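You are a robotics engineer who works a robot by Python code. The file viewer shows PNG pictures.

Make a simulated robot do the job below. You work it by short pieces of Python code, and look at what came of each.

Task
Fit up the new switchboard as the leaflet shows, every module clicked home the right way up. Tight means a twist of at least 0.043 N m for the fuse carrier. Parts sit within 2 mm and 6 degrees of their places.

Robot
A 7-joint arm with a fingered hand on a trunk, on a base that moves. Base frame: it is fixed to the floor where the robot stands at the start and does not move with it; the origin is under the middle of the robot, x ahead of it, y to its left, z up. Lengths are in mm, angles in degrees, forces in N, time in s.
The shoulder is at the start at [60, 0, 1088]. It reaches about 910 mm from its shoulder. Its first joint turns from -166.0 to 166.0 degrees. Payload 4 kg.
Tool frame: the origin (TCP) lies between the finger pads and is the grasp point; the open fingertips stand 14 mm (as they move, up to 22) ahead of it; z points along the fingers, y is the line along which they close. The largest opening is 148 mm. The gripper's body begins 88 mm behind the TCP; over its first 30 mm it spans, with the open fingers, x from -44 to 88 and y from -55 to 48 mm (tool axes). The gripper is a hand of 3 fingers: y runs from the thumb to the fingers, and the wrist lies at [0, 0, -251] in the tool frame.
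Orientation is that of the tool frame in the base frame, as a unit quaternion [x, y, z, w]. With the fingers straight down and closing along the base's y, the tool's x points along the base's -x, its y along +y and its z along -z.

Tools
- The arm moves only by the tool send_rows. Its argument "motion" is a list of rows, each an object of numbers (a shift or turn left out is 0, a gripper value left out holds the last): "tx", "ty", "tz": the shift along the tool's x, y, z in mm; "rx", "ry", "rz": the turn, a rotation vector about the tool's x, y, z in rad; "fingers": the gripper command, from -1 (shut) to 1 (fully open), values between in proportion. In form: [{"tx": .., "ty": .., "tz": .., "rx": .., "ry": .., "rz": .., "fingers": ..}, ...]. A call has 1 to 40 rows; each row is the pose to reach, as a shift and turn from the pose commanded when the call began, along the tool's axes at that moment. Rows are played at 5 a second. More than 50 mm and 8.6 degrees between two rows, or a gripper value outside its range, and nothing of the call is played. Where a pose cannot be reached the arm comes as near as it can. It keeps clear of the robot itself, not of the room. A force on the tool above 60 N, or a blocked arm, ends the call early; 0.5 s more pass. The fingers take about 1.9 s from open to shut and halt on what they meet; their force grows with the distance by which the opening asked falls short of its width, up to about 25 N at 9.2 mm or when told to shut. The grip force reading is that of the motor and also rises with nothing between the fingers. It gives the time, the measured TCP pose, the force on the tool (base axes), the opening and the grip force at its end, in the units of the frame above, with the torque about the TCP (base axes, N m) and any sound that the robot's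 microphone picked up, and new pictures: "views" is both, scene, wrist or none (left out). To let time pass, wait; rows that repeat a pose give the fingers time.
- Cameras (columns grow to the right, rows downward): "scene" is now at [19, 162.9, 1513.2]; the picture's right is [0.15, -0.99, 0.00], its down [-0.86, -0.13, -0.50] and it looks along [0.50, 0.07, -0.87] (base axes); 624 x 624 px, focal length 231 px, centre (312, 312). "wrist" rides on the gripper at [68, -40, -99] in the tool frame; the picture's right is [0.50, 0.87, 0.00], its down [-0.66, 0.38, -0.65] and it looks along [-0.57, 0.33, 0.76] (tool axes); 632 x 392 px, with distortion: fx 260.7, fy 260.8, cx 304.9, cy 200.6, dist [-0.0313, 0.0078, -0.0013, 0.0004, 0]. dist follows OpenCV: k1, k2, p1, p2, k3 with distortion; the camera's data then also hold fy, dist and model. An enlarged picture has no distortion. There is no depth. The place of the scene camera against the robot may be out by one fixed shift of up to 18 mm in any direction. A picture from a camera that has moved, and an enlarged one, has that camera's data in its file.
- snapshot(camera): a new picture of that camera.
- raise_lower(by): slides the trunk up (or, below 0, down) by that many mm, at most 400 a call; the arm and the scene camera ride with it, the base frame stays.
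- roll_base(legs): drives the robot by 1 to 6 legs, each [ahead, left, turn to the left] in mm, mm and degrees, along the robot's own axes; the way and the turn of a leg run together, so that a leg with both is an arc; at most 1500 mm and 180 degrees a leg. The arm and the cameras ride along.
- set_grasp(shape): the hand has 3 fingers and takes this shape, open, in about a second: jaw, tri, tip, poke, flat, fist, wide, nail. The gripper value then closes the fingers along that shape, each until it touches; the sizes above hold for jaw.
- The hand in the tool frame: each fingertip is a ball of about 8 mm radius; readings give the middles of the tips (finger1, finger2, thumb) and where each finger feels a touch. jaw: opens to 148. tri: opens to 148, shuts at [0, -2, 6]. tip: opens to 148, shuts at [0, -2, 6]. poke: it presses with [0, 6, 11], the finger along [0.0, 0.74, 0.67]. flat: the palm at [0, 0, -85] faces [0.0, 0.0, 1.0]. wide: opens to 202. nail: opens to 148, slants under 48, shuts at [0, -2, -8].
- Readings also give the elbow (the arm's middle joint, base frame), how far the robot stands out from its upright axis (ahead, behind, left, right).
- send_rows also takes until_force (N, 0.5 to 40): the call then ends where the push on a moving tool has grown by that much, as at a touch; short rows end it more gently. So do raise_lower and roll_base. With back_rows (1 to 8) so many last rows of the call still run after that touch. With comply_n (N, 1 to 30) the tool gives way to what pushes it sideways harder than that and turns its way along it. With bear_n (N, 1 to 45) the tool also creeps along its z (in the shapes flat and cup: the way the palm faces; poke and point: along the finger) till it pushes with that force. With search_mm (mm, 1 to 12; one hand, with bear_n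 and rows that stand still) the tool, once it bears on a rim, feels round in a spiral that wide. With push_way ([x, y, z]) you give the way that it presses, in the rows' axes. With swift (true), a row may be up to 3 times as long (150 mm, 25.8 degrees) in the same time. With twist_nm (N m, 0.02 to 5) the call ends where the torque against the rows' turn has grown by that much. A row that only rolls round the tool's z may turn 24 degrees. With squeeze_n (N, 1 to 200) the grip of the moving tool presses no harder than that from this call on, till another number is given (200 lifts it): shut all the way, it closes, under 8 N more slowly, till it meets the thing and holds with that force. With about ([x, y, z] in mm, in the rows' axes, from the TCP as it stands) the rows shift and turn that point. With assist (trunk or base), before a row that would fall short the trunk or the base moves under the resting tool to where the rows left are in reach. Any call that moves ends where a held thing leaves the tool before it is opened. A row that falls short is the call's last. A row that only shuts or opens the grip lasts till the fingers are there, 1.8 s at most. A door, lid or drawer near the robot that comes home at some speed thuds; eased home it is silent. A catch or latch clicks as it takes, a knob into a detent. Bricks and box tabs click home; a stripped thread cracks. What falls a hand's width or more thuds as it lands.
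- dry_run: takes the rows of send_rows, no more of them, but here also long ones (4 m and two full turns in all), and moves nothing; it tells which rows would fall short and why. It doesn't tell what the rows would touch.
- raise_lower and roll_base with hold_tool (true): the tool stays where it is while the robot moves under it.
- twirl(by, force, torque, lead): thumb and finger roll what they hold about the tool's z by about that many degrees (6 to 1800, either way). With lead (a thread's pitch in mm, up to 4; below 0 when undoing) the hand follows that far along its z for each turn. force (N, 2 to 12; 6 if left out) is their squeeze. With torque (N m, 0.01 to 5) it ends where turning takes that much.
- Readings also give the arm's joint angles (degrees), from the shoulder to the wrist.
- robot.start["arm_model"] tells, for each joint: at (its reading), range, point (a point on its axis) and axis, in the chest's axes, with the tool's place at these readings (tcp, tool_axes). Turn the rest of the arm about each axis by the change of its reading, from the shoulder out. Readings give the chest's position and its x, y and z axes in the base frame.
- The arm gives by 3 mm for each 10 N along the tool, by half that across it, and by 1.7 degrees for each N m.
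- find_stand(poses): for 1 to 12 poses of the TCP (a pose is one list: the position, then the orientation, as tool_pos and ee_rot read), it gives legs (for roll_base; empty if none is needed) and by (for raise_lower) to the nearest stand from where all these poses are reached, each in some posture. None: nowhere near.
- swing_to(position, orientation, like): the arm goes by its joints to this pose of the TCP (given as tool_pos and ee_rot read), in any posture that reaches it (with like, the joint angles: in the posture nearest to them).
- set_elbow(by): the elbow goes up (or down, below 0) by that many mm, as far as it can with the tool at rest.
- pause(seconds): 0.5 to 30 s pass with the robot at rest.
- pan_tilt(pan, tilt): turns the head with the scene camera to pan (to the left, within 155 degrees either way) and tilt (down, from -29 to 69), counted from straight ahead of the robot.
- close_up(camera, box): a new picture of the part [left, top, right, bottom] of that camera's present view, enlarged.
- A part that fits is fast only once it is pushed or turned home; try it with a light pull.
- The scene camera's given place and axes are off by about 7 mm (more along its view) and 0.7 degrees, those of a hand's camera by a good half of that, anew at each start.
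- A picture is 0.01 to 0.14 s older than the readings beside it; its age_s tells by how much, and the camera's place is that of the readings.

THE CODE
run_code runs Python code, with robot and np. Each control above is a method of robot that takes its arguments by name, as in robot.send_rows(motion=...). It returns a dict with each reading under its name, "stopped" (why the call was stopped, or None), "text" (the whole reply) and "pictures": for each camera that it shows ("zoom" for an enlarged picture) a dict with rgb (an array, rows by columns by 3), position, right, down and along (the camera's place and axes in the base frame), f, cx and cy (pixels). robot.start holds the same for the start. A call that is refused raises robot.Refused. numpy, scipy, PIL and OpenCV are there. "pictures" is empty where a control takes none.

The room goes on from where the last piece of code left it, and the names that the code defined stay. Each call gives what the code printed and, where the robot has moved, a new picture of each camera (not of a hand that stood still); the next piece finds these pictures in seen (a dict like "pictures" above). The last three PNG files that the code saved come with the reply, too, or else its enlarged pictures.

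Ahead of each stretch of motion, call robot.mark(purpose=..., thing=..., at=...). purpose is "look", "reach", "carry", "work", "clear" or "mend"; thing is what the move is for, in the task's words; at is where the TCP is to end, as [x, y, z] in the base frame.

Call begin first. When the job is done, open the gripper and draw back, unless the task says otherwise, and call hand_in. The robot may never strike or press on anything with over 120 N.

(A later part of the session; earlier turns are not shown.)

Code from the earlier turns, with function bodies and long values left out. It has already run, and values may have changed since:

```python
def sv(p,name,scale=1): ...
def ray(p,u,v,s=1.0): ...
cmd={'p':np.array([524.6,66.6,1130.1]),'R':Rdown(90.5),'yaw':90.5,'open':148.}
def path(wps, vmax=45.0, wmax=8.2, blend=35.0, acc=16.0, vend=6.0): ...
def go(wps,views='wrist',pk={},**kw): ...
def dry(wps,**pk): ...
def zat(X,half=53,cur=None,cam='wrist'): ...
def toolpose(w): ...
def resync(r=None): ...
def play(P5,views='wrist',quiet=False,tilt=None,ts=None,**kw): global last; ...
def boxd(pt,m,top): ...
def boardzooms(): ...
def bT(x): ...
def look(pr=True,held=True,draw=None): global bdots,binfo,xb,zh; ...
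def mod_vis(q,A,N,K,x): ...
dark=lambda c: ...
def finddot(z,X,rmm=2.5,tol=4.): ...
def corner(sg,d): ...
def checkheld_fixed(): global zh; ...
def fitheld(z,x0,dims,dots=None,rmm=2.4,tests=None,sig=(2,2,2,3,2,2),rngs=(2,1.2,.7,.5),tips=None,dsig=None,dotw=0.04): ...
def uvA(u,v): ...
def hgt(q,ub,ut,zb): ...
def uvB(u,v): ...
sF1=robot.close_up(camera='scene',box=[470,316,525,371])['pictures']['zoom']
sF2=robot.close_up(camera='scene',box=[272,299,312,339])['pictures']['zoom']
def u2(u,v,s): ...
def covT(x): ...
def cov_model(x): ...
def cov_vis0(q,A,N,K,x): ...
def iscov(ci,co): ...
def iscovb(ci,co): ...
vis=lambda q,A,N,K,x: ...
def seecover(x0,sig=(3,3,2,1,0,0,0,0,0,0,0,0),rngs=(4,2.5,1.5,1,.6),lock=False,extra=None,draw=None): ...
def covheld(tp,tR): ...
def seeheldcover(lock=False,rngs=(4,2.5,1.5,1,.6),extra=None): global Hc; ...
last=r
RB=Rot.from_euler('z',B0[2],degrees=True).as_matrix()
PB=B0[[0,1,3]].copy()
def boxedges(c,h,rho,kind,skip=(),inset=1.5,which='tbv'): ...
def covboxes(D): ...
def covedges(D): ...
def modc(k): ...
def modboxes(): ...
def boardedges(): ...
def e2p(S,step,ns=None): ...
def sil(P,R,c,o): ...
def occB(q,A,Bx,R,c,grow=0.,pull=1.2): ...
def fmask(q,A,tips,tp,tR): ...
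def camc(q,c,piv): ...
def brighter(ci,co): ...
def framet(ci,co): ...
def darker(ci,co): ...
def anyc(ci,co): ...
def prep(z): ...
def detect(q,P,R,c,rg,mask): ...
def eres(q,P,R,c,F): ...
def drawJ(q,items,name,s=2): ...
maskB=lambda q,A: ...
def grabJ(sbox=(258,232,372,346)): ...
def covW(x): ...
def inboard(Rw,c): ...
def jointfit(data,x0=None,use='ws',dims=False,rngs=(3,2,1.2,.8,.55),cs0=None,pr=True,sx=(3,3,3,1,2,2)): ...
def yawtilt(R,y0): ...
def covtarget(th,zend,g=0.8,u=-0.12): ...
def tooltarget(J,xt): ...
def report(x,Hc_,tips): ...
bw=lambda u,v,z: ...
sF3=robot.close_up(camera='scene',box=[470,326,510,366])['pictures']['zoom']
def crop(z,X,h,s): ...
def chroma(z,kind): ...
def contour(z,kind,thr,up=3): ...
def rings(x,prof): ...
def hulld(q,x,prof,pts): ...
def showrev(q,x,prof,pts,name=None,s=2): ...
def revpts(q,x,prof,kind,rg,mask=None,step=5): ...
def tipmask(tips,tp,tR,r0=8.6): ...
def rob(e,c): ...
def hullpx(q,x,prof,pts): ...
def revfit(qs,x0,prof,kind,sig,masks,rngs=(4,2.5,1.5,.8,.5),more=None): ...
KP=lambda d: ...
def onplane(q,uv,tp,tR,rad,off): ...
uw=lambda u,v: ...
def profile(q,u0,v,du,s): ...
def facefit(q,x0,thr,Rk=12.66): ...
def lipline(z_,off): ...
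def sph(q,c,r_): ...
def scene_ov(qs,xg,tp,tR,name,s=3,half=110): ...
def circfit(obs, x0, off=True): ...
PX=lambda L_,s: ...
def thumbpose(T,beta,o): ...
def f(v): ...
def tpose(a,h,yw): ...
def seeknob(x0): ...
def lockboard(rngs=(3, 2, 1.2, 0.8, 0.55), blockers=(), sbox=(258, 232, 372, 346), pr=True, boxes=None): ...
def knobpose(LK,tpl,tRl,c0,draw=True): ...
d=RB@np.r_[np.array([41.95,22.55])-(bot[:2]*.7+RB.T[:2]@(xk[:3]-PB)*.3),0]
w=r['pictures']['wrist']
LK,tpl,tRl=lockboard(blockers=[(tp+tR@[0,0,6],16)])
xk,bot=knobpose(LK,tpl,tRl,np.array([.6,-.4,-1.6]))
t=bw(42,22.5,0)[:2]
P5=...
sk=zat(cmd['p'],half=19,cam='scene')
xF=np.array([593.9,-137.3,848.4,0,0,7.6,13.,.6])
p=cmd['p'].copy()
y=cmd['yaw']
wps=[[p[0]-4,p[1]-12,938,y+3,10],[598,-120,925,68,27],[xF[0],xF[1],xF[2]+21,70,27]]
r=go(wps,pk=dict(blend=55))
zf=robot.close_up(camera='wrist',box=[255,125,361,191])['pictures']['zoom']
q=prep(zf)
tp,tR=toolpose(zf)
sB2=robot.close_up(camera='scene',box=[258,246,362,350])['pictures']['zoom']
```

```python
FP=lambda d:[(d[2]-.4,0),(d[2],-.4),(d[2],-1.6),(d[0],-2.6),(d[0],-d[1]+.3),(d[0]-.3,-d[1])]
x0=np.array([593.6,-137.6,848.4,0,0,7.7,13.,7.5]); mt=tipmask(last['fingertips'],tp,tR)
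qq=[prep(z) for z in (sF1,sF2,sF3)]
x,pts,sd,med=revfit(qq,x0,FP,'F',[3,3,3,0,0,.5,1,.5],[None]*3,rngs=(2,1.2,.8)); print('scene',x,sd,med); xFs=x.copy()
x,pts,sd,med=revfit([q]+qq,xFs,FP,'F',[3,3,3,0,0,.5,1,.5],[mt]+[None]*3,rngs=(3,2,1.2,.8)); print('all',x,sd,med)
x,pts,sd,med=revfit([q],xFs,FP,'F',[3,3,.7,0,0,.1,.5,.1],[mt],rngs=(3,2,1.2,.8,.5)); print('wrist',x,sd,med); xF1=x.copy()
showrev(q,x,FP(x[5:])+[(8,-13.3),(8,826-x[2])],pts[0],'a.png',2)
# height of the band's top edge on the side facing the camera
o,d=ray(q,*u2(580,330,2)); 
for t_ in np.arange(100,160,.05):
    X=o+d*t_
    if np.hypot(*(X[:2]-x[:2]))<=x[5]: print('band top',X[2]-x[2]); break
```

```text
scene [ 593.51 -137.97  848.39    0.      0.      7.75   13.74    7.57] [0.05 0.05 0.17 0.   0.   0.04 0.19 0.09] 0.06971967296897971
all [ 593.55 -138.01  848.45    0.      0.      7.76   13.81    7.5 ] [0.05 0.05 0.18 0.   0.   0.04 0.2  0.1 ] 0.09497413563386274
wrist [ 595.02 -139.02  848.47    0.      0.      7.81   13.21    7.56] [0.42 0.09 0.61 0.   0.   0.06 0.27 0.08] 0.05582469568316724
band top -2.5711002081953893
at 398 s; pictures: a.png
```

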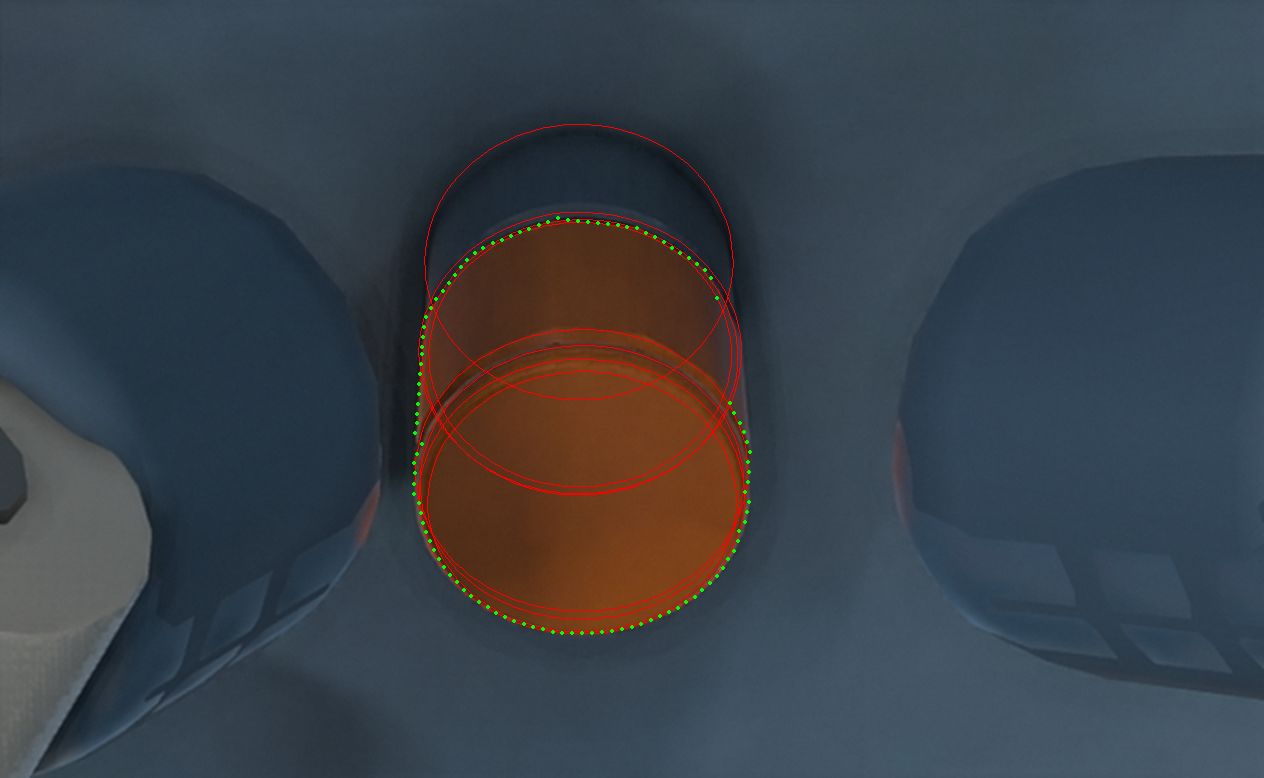

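```python
cmd['p']=tp.copy(); t=np.r_[xF1[:2],xF1[2]+1.0]; y=cmd['yaw']; o=27
P5=list(path([[*t[:2],t[2]+10,y,o],[*t,y,o]],vmax=20,acc=6,vend=3,blend=8))
r=play(P5,tilt=(0.2,-0.5))
def seefuse(c0,tilt=False):
    zf=robot.close_up(camera='wrist',box=[255,142,361,208])['pictures']['zoom']; q=prep(zf); tp,tR=toolpose(zf)
    x,pts,sd,med=revfit([q],np.r_[tp+tR@c0,0,0,xF1[5:]],FP,'F',[2,2,2]+([3,3] if tilt else [0,0])+[0,0,0],[tipmask(last['fingertips'],tp,tR)],rngs=(3,2,1.2,.8,.5)); c=tR.T@(x[:3]-tp)
    print('fuse in tool',c,x[3:5],'sd',sd[:5],round(med,3),len(pts[0])); return c,showrev(q,x,FP(x[5:]),pts[0],None,2),tp,tR,x
c,im,tp,tR,x=seefuse(np.array([0,0,1.])); im.save('a.png'); print(tp,x[:3])
```

```text
t=399.1 pos=[595.0, -138.4, 847.7] F=[0.2, -0.2, -0.3] w=27.3 ff=0.0 touch=None q=[50.5, 38.2, 2.9, 104.1, -3.2, 37.8, -115.7] 
fuse in tool [ 1.93  1.1  -0.52] [0. 0.] sd [0.25 0.06 0.35 0.   0.  ] 0.046 124
[ 595.72 -139.2   847.38] [ 594.28 -137.51  847.9 ]
at 399 s; pictures: scene, wrist, a.png
```

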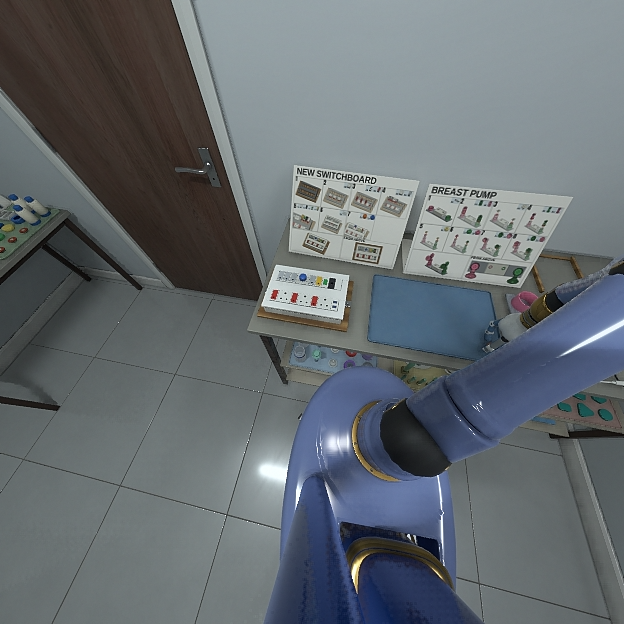

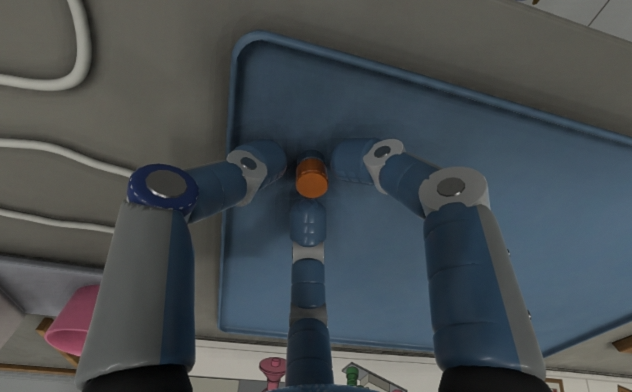

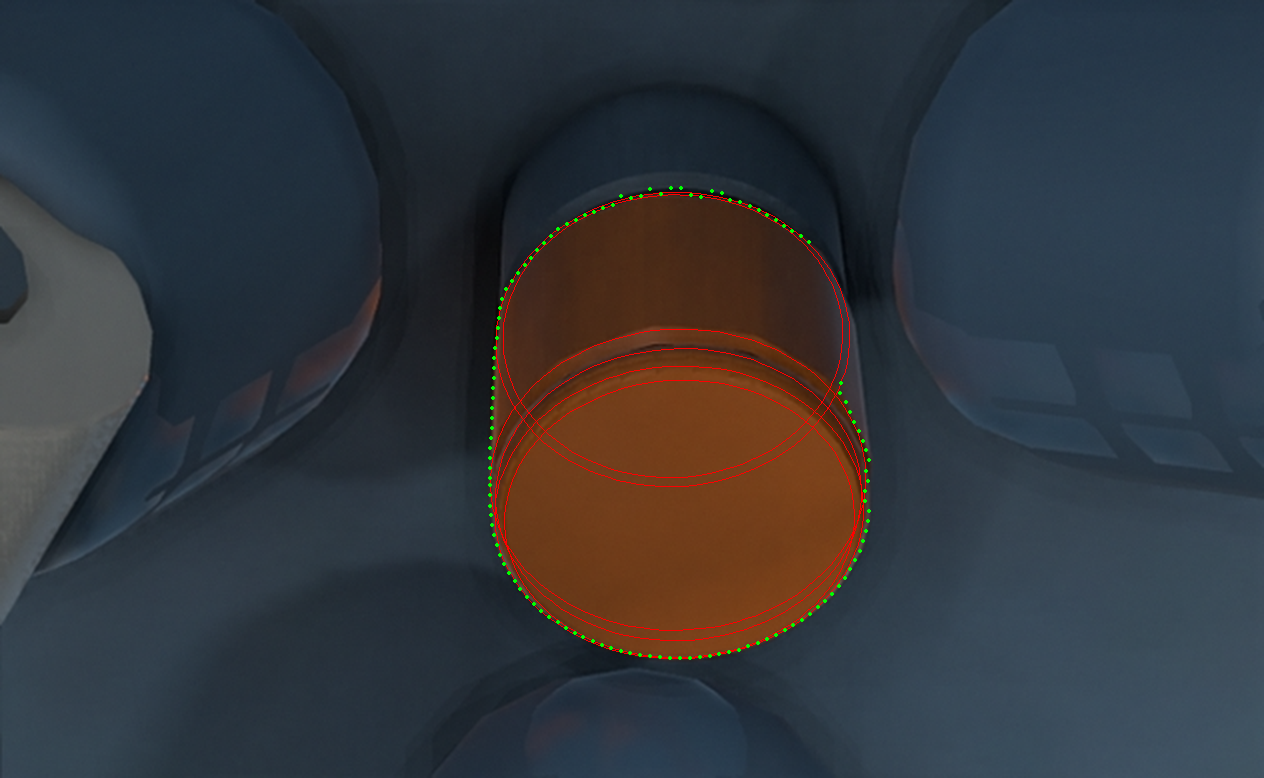

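```python
import inspect
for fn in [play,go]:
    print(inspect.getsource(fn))
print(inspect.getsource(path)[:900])
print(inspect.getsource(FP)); print(xF1); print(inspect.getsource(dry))
c,im,tp,tR,x=seefuse(np.array([1.93,1.1,-0.52])); im.save('a.png'); print(tp,x[:3],yawtilt(tR,70))
sv(zat(x[:3],half=22,cam='scene'),'b.png',1.5)
sv(robot.snapshot(camera='wrist')['pictures']['wrist'],'c.png',1.5)
```

```text
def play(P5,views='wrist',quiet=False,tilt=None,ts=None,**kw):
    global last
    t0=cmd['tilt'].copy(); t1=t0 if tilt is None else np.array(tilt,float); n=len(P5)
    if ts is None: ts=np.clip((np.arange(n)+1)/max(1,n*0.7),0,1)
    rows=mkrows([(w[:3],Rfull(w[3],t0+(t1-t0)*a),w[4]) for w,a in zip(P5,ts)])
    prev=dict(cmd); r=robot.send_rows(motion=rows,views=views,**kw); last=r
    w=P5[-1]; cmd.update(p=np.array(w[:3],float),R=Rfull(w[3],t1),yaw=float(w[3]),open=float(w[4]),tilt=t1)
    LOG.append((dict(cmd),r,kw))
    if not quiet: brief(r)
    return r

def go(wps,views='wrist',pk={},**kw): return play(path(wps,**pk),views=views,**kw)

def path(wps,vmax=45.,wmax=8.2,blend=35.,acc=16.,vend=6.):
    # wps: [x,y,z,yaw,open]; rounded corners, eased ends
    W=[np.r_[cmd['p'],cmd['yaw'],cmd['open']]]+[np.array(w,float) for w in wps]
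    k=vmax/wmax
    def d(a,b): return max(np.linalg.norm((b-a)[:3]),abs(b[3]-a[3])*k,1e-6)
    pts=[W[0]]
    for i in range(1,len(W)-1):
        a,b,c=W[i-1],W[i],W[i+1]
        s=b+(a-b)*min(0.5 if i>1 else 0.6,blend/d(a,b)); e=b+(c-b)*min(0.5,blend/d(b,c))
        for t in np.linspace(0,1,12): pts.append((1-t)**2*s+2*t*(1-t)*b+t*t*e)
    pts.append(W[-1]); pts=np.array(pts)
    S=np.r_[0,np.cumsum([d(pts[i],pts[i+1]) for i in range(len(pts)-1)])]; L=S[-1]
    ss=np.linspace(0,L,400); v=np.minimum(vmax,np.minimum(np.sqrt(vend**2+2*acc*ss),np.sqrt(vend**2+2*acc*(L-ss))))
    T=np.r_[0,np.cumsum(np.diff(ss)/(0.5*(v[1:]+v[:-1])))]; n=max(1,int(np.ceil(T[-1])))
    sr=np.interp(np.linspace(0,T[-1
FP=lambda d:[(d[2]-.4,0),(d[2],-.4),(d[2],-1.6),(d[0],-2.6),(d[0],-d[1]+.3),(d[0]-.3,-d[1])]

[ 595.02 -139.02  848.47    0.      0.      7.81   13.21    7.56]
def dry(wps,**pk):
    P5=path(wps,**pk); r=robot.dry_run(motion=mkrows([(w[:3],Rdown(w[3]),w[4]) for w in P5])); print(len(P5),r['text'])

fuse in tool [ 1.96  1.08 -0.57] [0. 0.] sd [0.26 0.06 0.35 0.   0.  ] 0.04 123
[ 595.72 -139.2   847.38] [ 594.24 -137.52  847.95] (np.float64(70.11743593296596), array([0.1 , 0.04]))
at 399 s; pictures: a.png, b.png, c.png
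```

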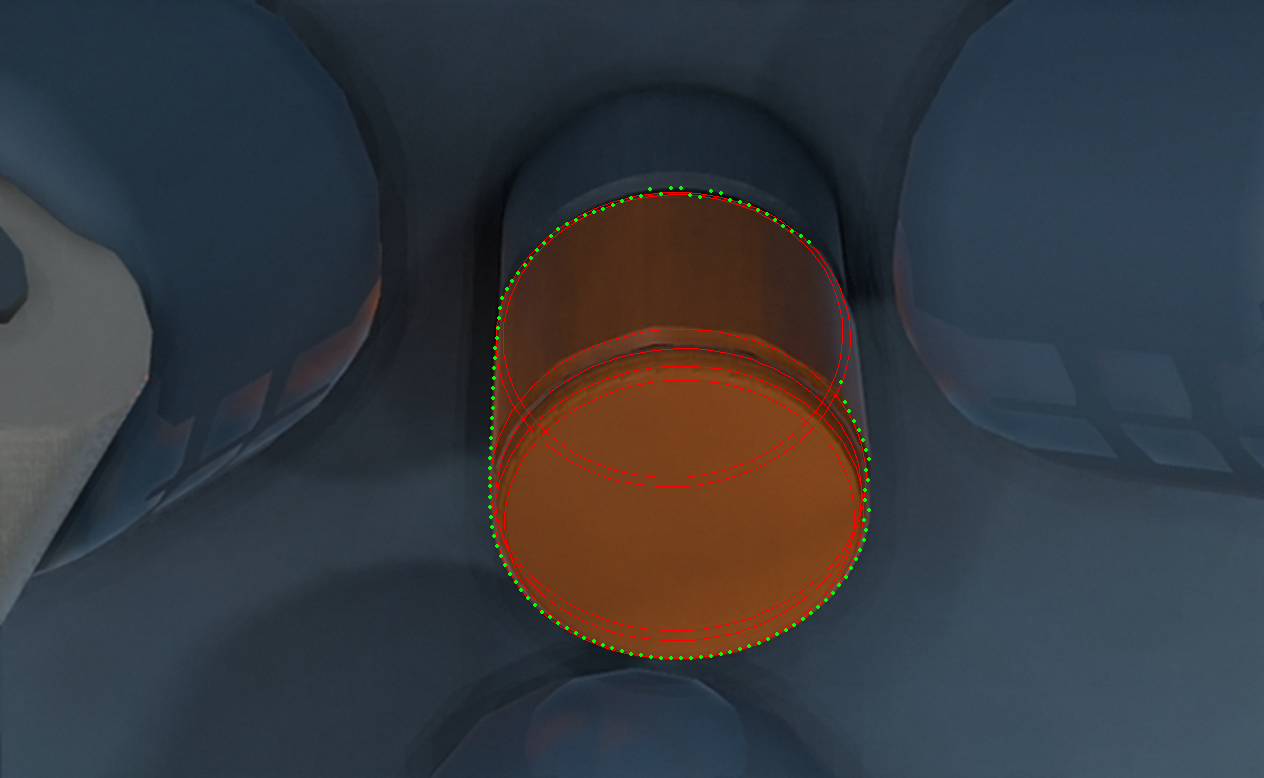

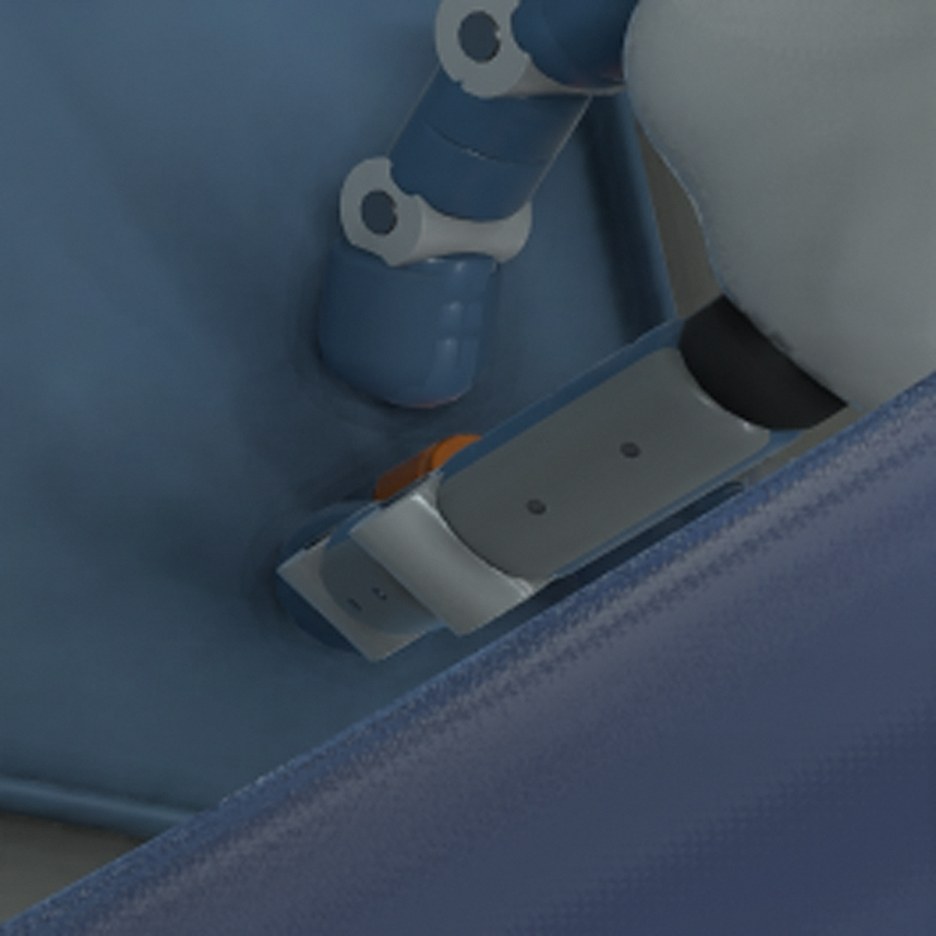

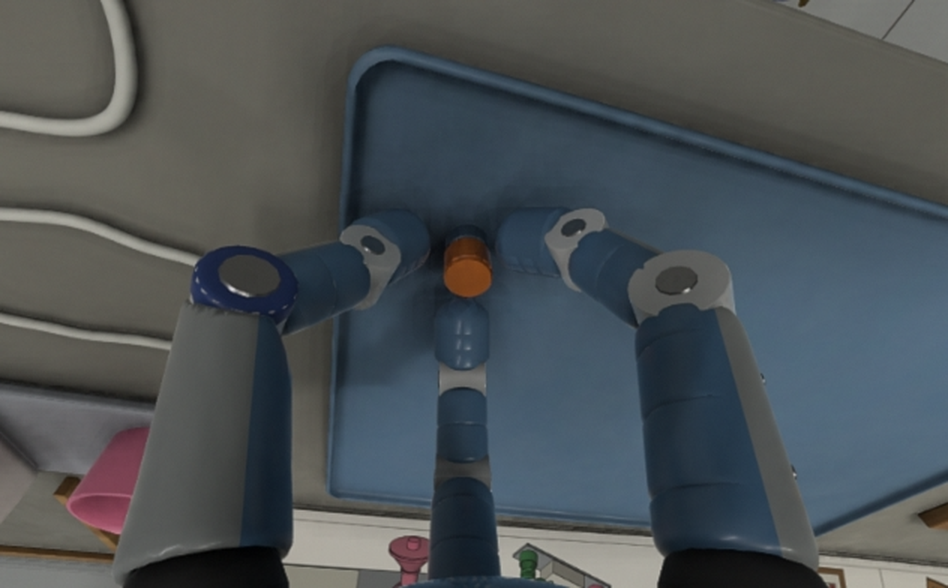

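```python
cmd['p']=tp.copy()
tg=np.array([594.4,-137.7,848.7])
robot.mark(purpose='reach',thing='fuse carrier',at=tg.tolist())
r=play([np.r_[tg,70,24],np.r_[tg,70,22],np.r_[tg,70,0],np.r_[tg,70,0]],squeeze_n=5,views='wrist')
print(r['text'])
c,im,tp,tR,x=seefuse(np.array([0,0,1.]),tilt=True); im.save('a.png'); print(tp,x[:3])
```

```text
t=400.9 pos=[593.7, -136.7, 849.4] F=[0.2, -0.9, 0.9] w=12.8 ff=5.4 touch=[[6.7, 4.7, 5.1], [-5.9, 5.6, 5.8], [-0.3, -7.6, 5.2]] q=[50.5, 37.7, 2.9, 104.6, -3.1, 37.7, -115.6] 
t: 400.9
tool_pos: [593.7, -136.7, 849.4]
ee_rot: [0.173, 0.985, 0.0, -0.001]
contact_force: [0.2, -0.9, 0.9]
mean force: [0.01, -0.09, 0.07]
moment: [-0.01, 0.02, -0.02]
grip_width: 12.8
finger_force: 5.4
shape: jaw
fingertips: [[11.8, 7.5, 6.4], [-12.3, 7.0, 5.5], [-0.4, -13.1, 5.1]]
touch: [[6.7, 4.7, 5.1], [-5.9, 5.6, 5.8], [-0.3, -7.6, 5.2]]
joint angles: [50.5, 37.7, 2.9, 104.6, -3.1, 37.7, -115.6]
elbow: [437.3, 27.2, 1333.8]
joints allow a turn about the tool's z of: [340.0, -100.0]
trunk travel left (down, up): [-525.0, 65.0]
robot x, y, heading: [225.5, 210.9, 0.1]
stands out: [425.0, 293.0, 338.0, 403.0]
chest position: [226.6, 205.6, 1089.5]
chest axes: [[1.0, 0.0016, -0.0001], [-0.0016, 1.0, 0.0001], [0.0001, -0.0001, 1.0]]
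head pan, tilt: [8.6, 59.9]
fuse in tool [0.39 0.76 0.75] [-1.27  1.3 ] sd [0.66 0.19 0.58 1.74 2.52] 0.057 74
[ 593.77 -136.83  848.82] [ 593.66 -135.98  848.07]
at 401 s; pictures: scene, wrist, a.png
```

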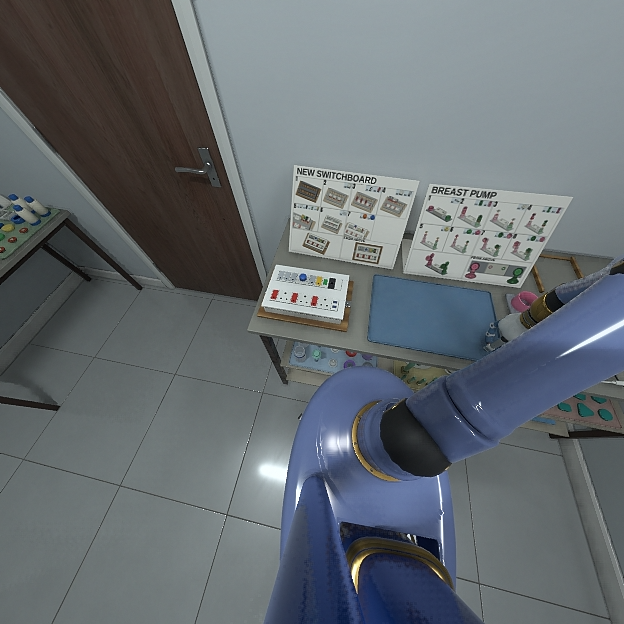

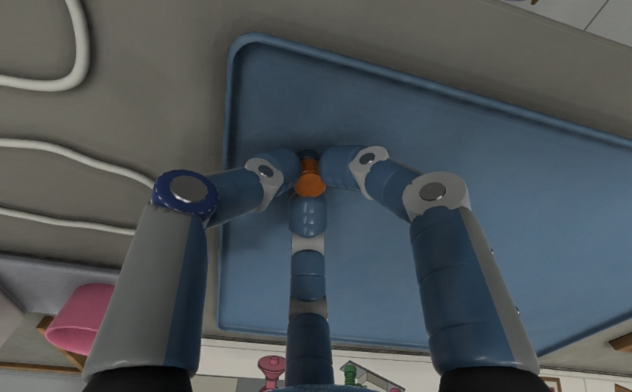

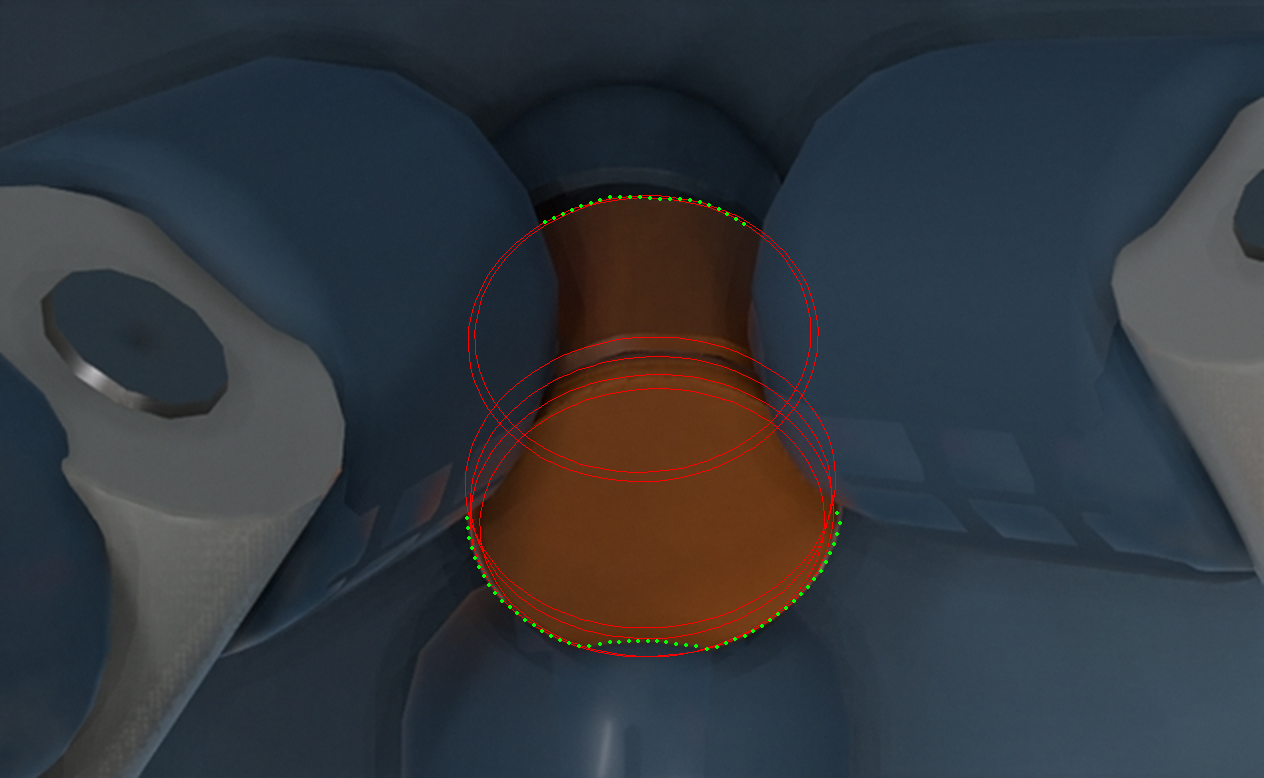

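```python
z=robot.close_up(camera='scene',box=[285,160,425,280])['pictures']['zoom']; sv(z,'a.png',2)
z=robot.close_up(camera='scene',box=[338,205,398,270])['pictures']['zoom']; sv(z,'b.png',1.6)
z=robot.close_up(camera='scene',box=[258,246,362,350])['pictures']['zoom']; sv(z,'c.png',1.8)
```

```text
at 401 s; pictures: a.png, b.png, c.png
```

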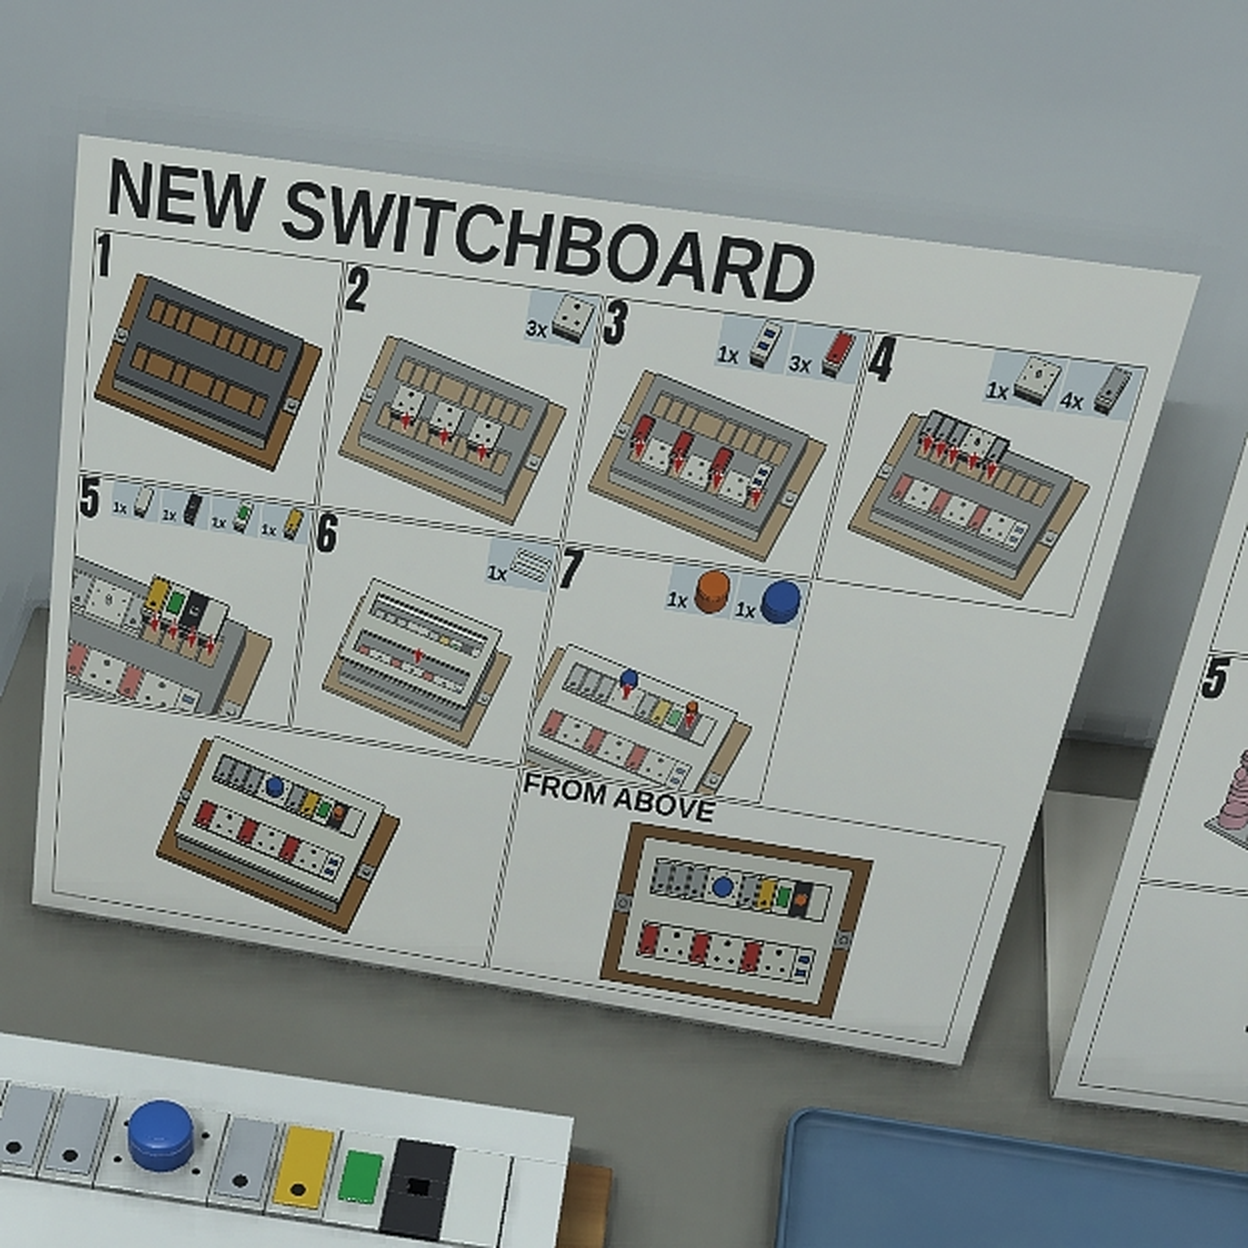

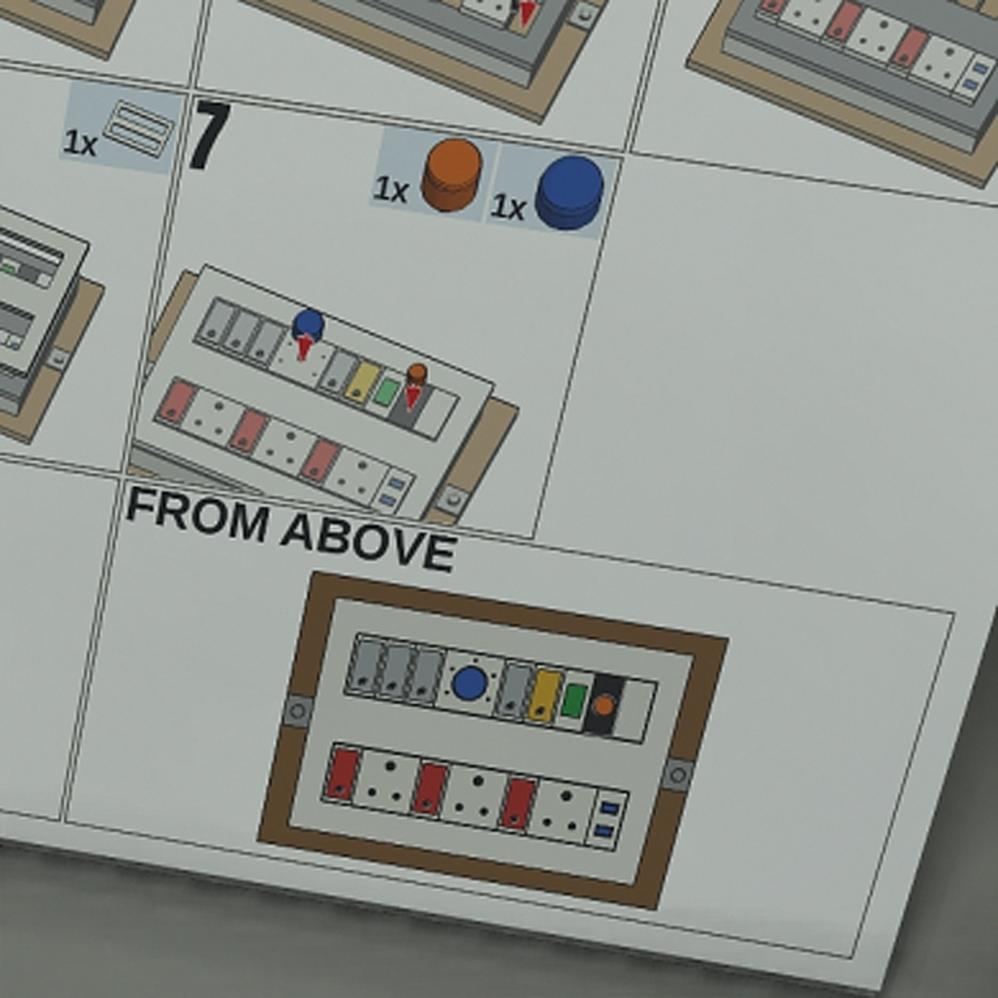

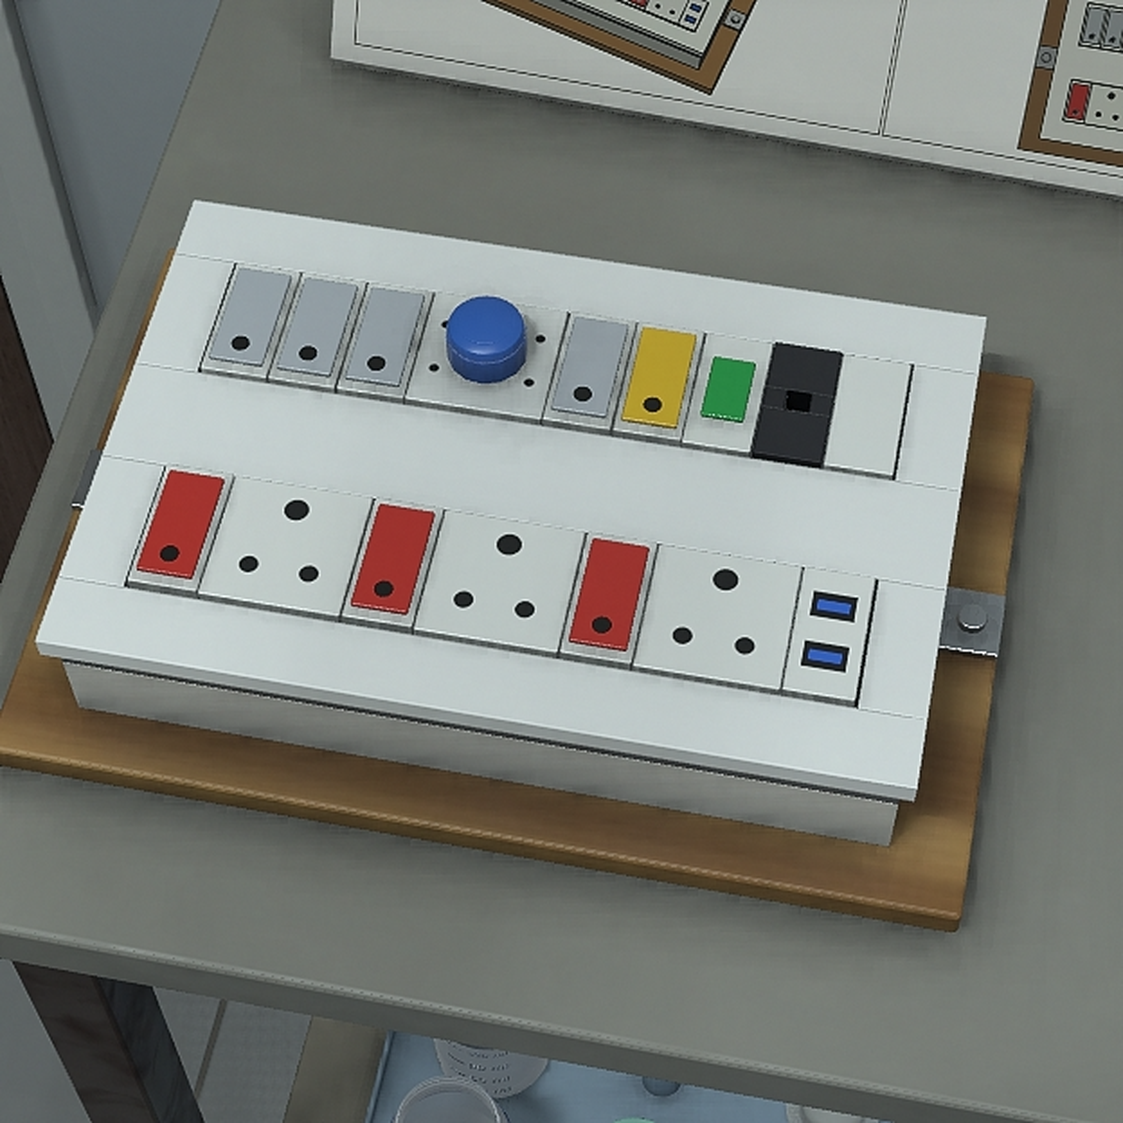

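```python
cmd['p']=(tp+np.array(last['tool_pos']))/2
p0=cmd['p'].copy()
robot.mark(purpose='carry',thing='fuse carrier',at=[float(p0[0]),float(p0[1]),885.])
r=play([np.r_[p0[:2],p0[2]+dz,70,0] for dz in (2,6,11,18,26,33,36)],views='wrist')
c,im,tp,tR,x=seefuse(np.array([0.2,0.3,.75]),tilt=True); im.save('a.png'); print(tp,x[:3])
sv(zat(x[:3],half=22,cam='scene'),'b.png',1.5)
```

```text
t=402.7 pos=[593.7, -137.9, 885.3] F=[0.6, 0.1, -0.3] w=12.5 ff=5.2 touch=[[6.3, 5.2, 4.7], [-6.1, 5.0, 5.7], [0.4, -6.8, 5.0]] q=[50.8, 33.5, 3.3, 104.2, -3.0, 42.3, -115.8] 
fuse in tool [0.25 0.9  0.99] [-1.4   0.71] sd [0.67 0.19 0.59 1.67 2.46] 0.04 74
[ 593.7  -138.02  884.61] [ 593.77 -137.09  883.62]
at 403 s; pictures: scene, wrist, a.png, b.png
```

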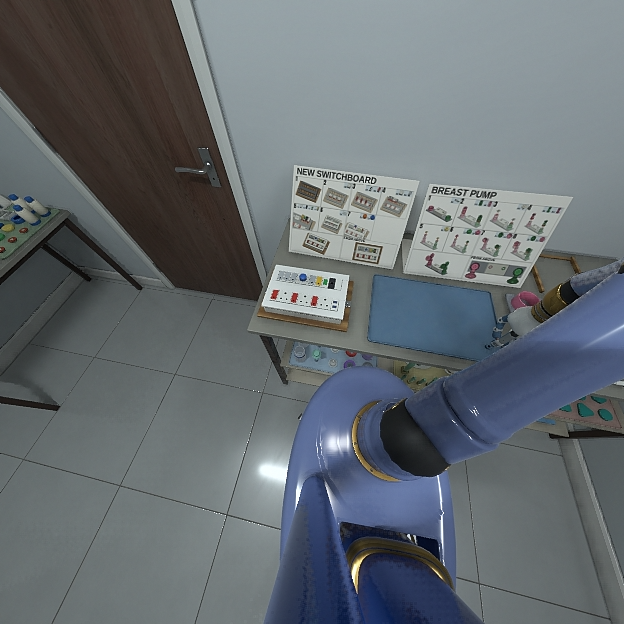

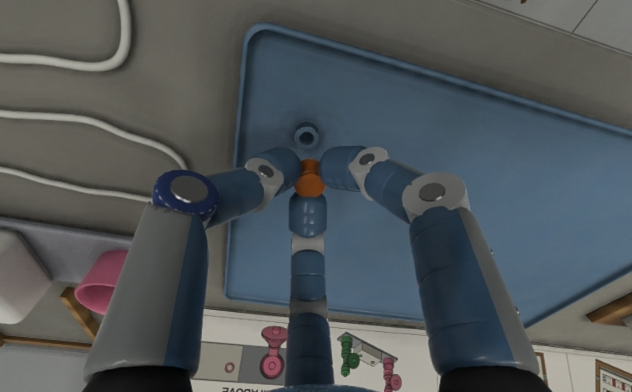

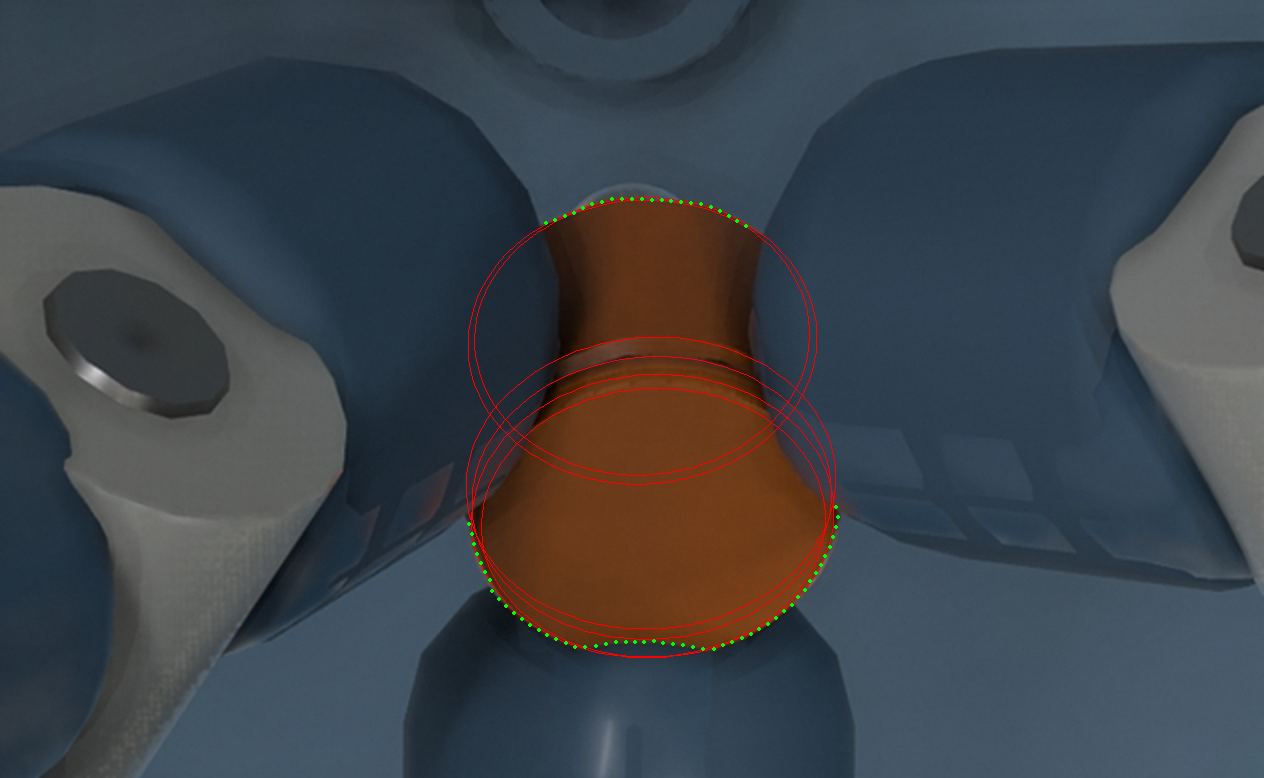

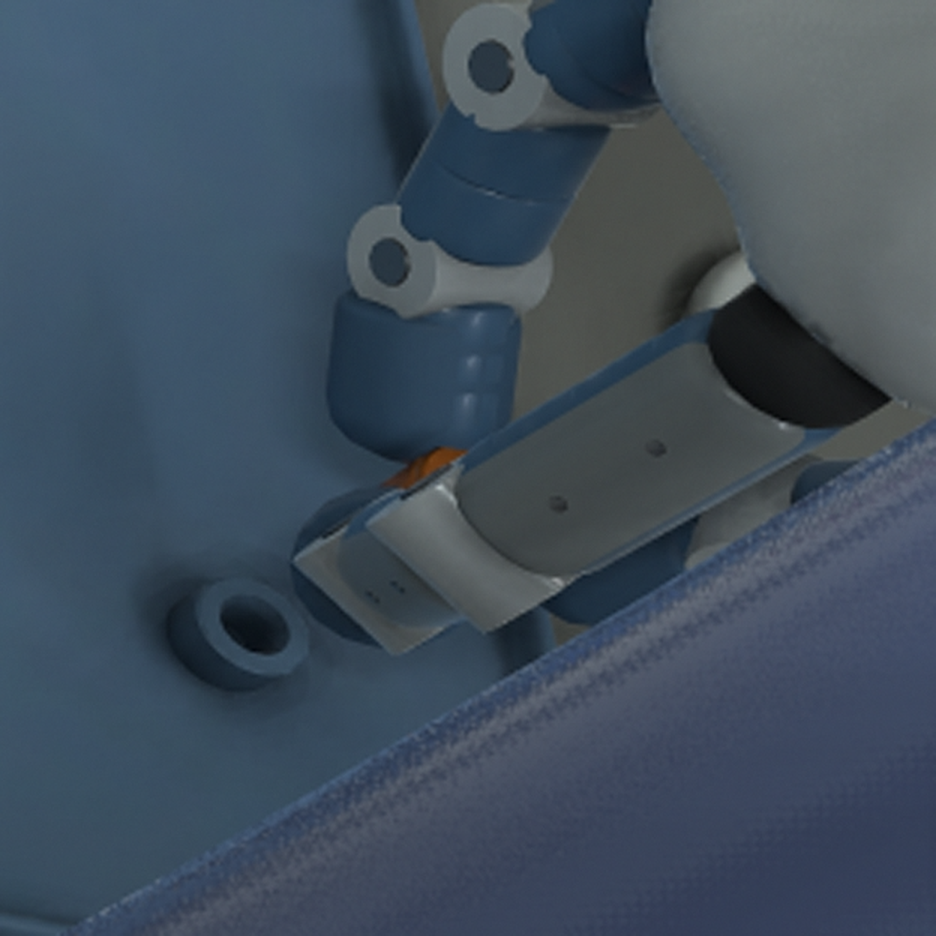

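```python
cF=c.copy()
H=bw(41.9,-78.7,10); print(H)
cmd['p']=(tp+np.array(last['tool_pos']))/2
hv=np.array([H[0],H[1],H[2]+31])
wps=[[600,-115,925,74,0],[hv[0]-6,hv[1]-22,930,184,0],[*hv,188,0]]
pk=dict(vmax=36,acc=9,vend=4,blend=30)
dry(wps,**pk)
robot.mark(purpose='carry',thing='fuse carrier',at=hv.tolist())
r=go(wps,pk=pk,tilt=(0,0),views='wrist')
print(r['text'])
c,im,tp,tR,x=seefuse(cF,tilt=True); im.save('a.png'); print(tp,x[:3],yawtilt(tR,188))
sv(zat(x[:3]-[0,0,12],half=22,cam='scene'),'b.png',1.5)
```

```text
[734.76 376.33 881.81]
19 every row is in reach
fingertips at the last pose, as now bent (base frame): [[730.0, 363.0, 910.0], [726.0, 387.0, 909.0], [748.0, 378.0, 910.0]]
t=407.1 pos=[735.7, 375.1, 913.5] F=[0.7, -0.1, 0.2] w=11.1 ff=5.3 touch=[[6.8, 4.6, 6.5], [-5.7, 5.0, 6.3], [0.7, -7.1, 6.1]] q=[5.4, 37.8, 35.2, 98.8, -26.2, 51.9, -147.2] 
t: 407.1
tool_pos: [735.7, 375.1, 913.5]
ee_rot: [0.754, -0.657, -0.003, -0.002]
contact_force: [0.7, -0.1, 0.2]
moment: [-0.01, -0.02, -0.03]
grip_width: 11.1
finger_force: 5.3
shape: jaw
fingertips: [[11.8, 8.0, 5.5], [-10.9, 6.8, 5.3], [-0.1, -13.3, 5.9]]
touch: [[6.8, 4.6, 6.5], [-5.7, 5.0, 6.3], [0.7, -7.1, 6.1]]
joint angles: [5.4, 37.8, 35.2, 98.8, -26.2, 51.9, -147.2]
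elbow: [517.7, 206.0, 1335.9]
joints allow a turn about the tool's z of: [360.0, -50.0]
trunk travel left (down, up): [-525.0, 65.0]
robot x, y, heading: [225.5, 210.9, 0.1]
stands out: [579.0, 293.0, 338.0, 273.0]
chest position: [227.0, 206.5, 1090.3]
chest axes: [[1.0, 0.0016, -0.0001], [-0.0016, 1.0, -0.0001], [0.0001, 0.0001, 1.0]]
head pan, tilt: [8.6, 59.9]
fuse in tool [0.4  0.99 1.37] [-0.04 -1.43] sd [0.45 0.55 0.61 2.17 2.05] 0.057 74
[736.07 376.28 914.52] [735.14 375.75 913.15] (np.float64(187.94709102587296), array([-0.15, -0.43]))
at 407 s; pictures: scene, wrist, a.png, b.png
```

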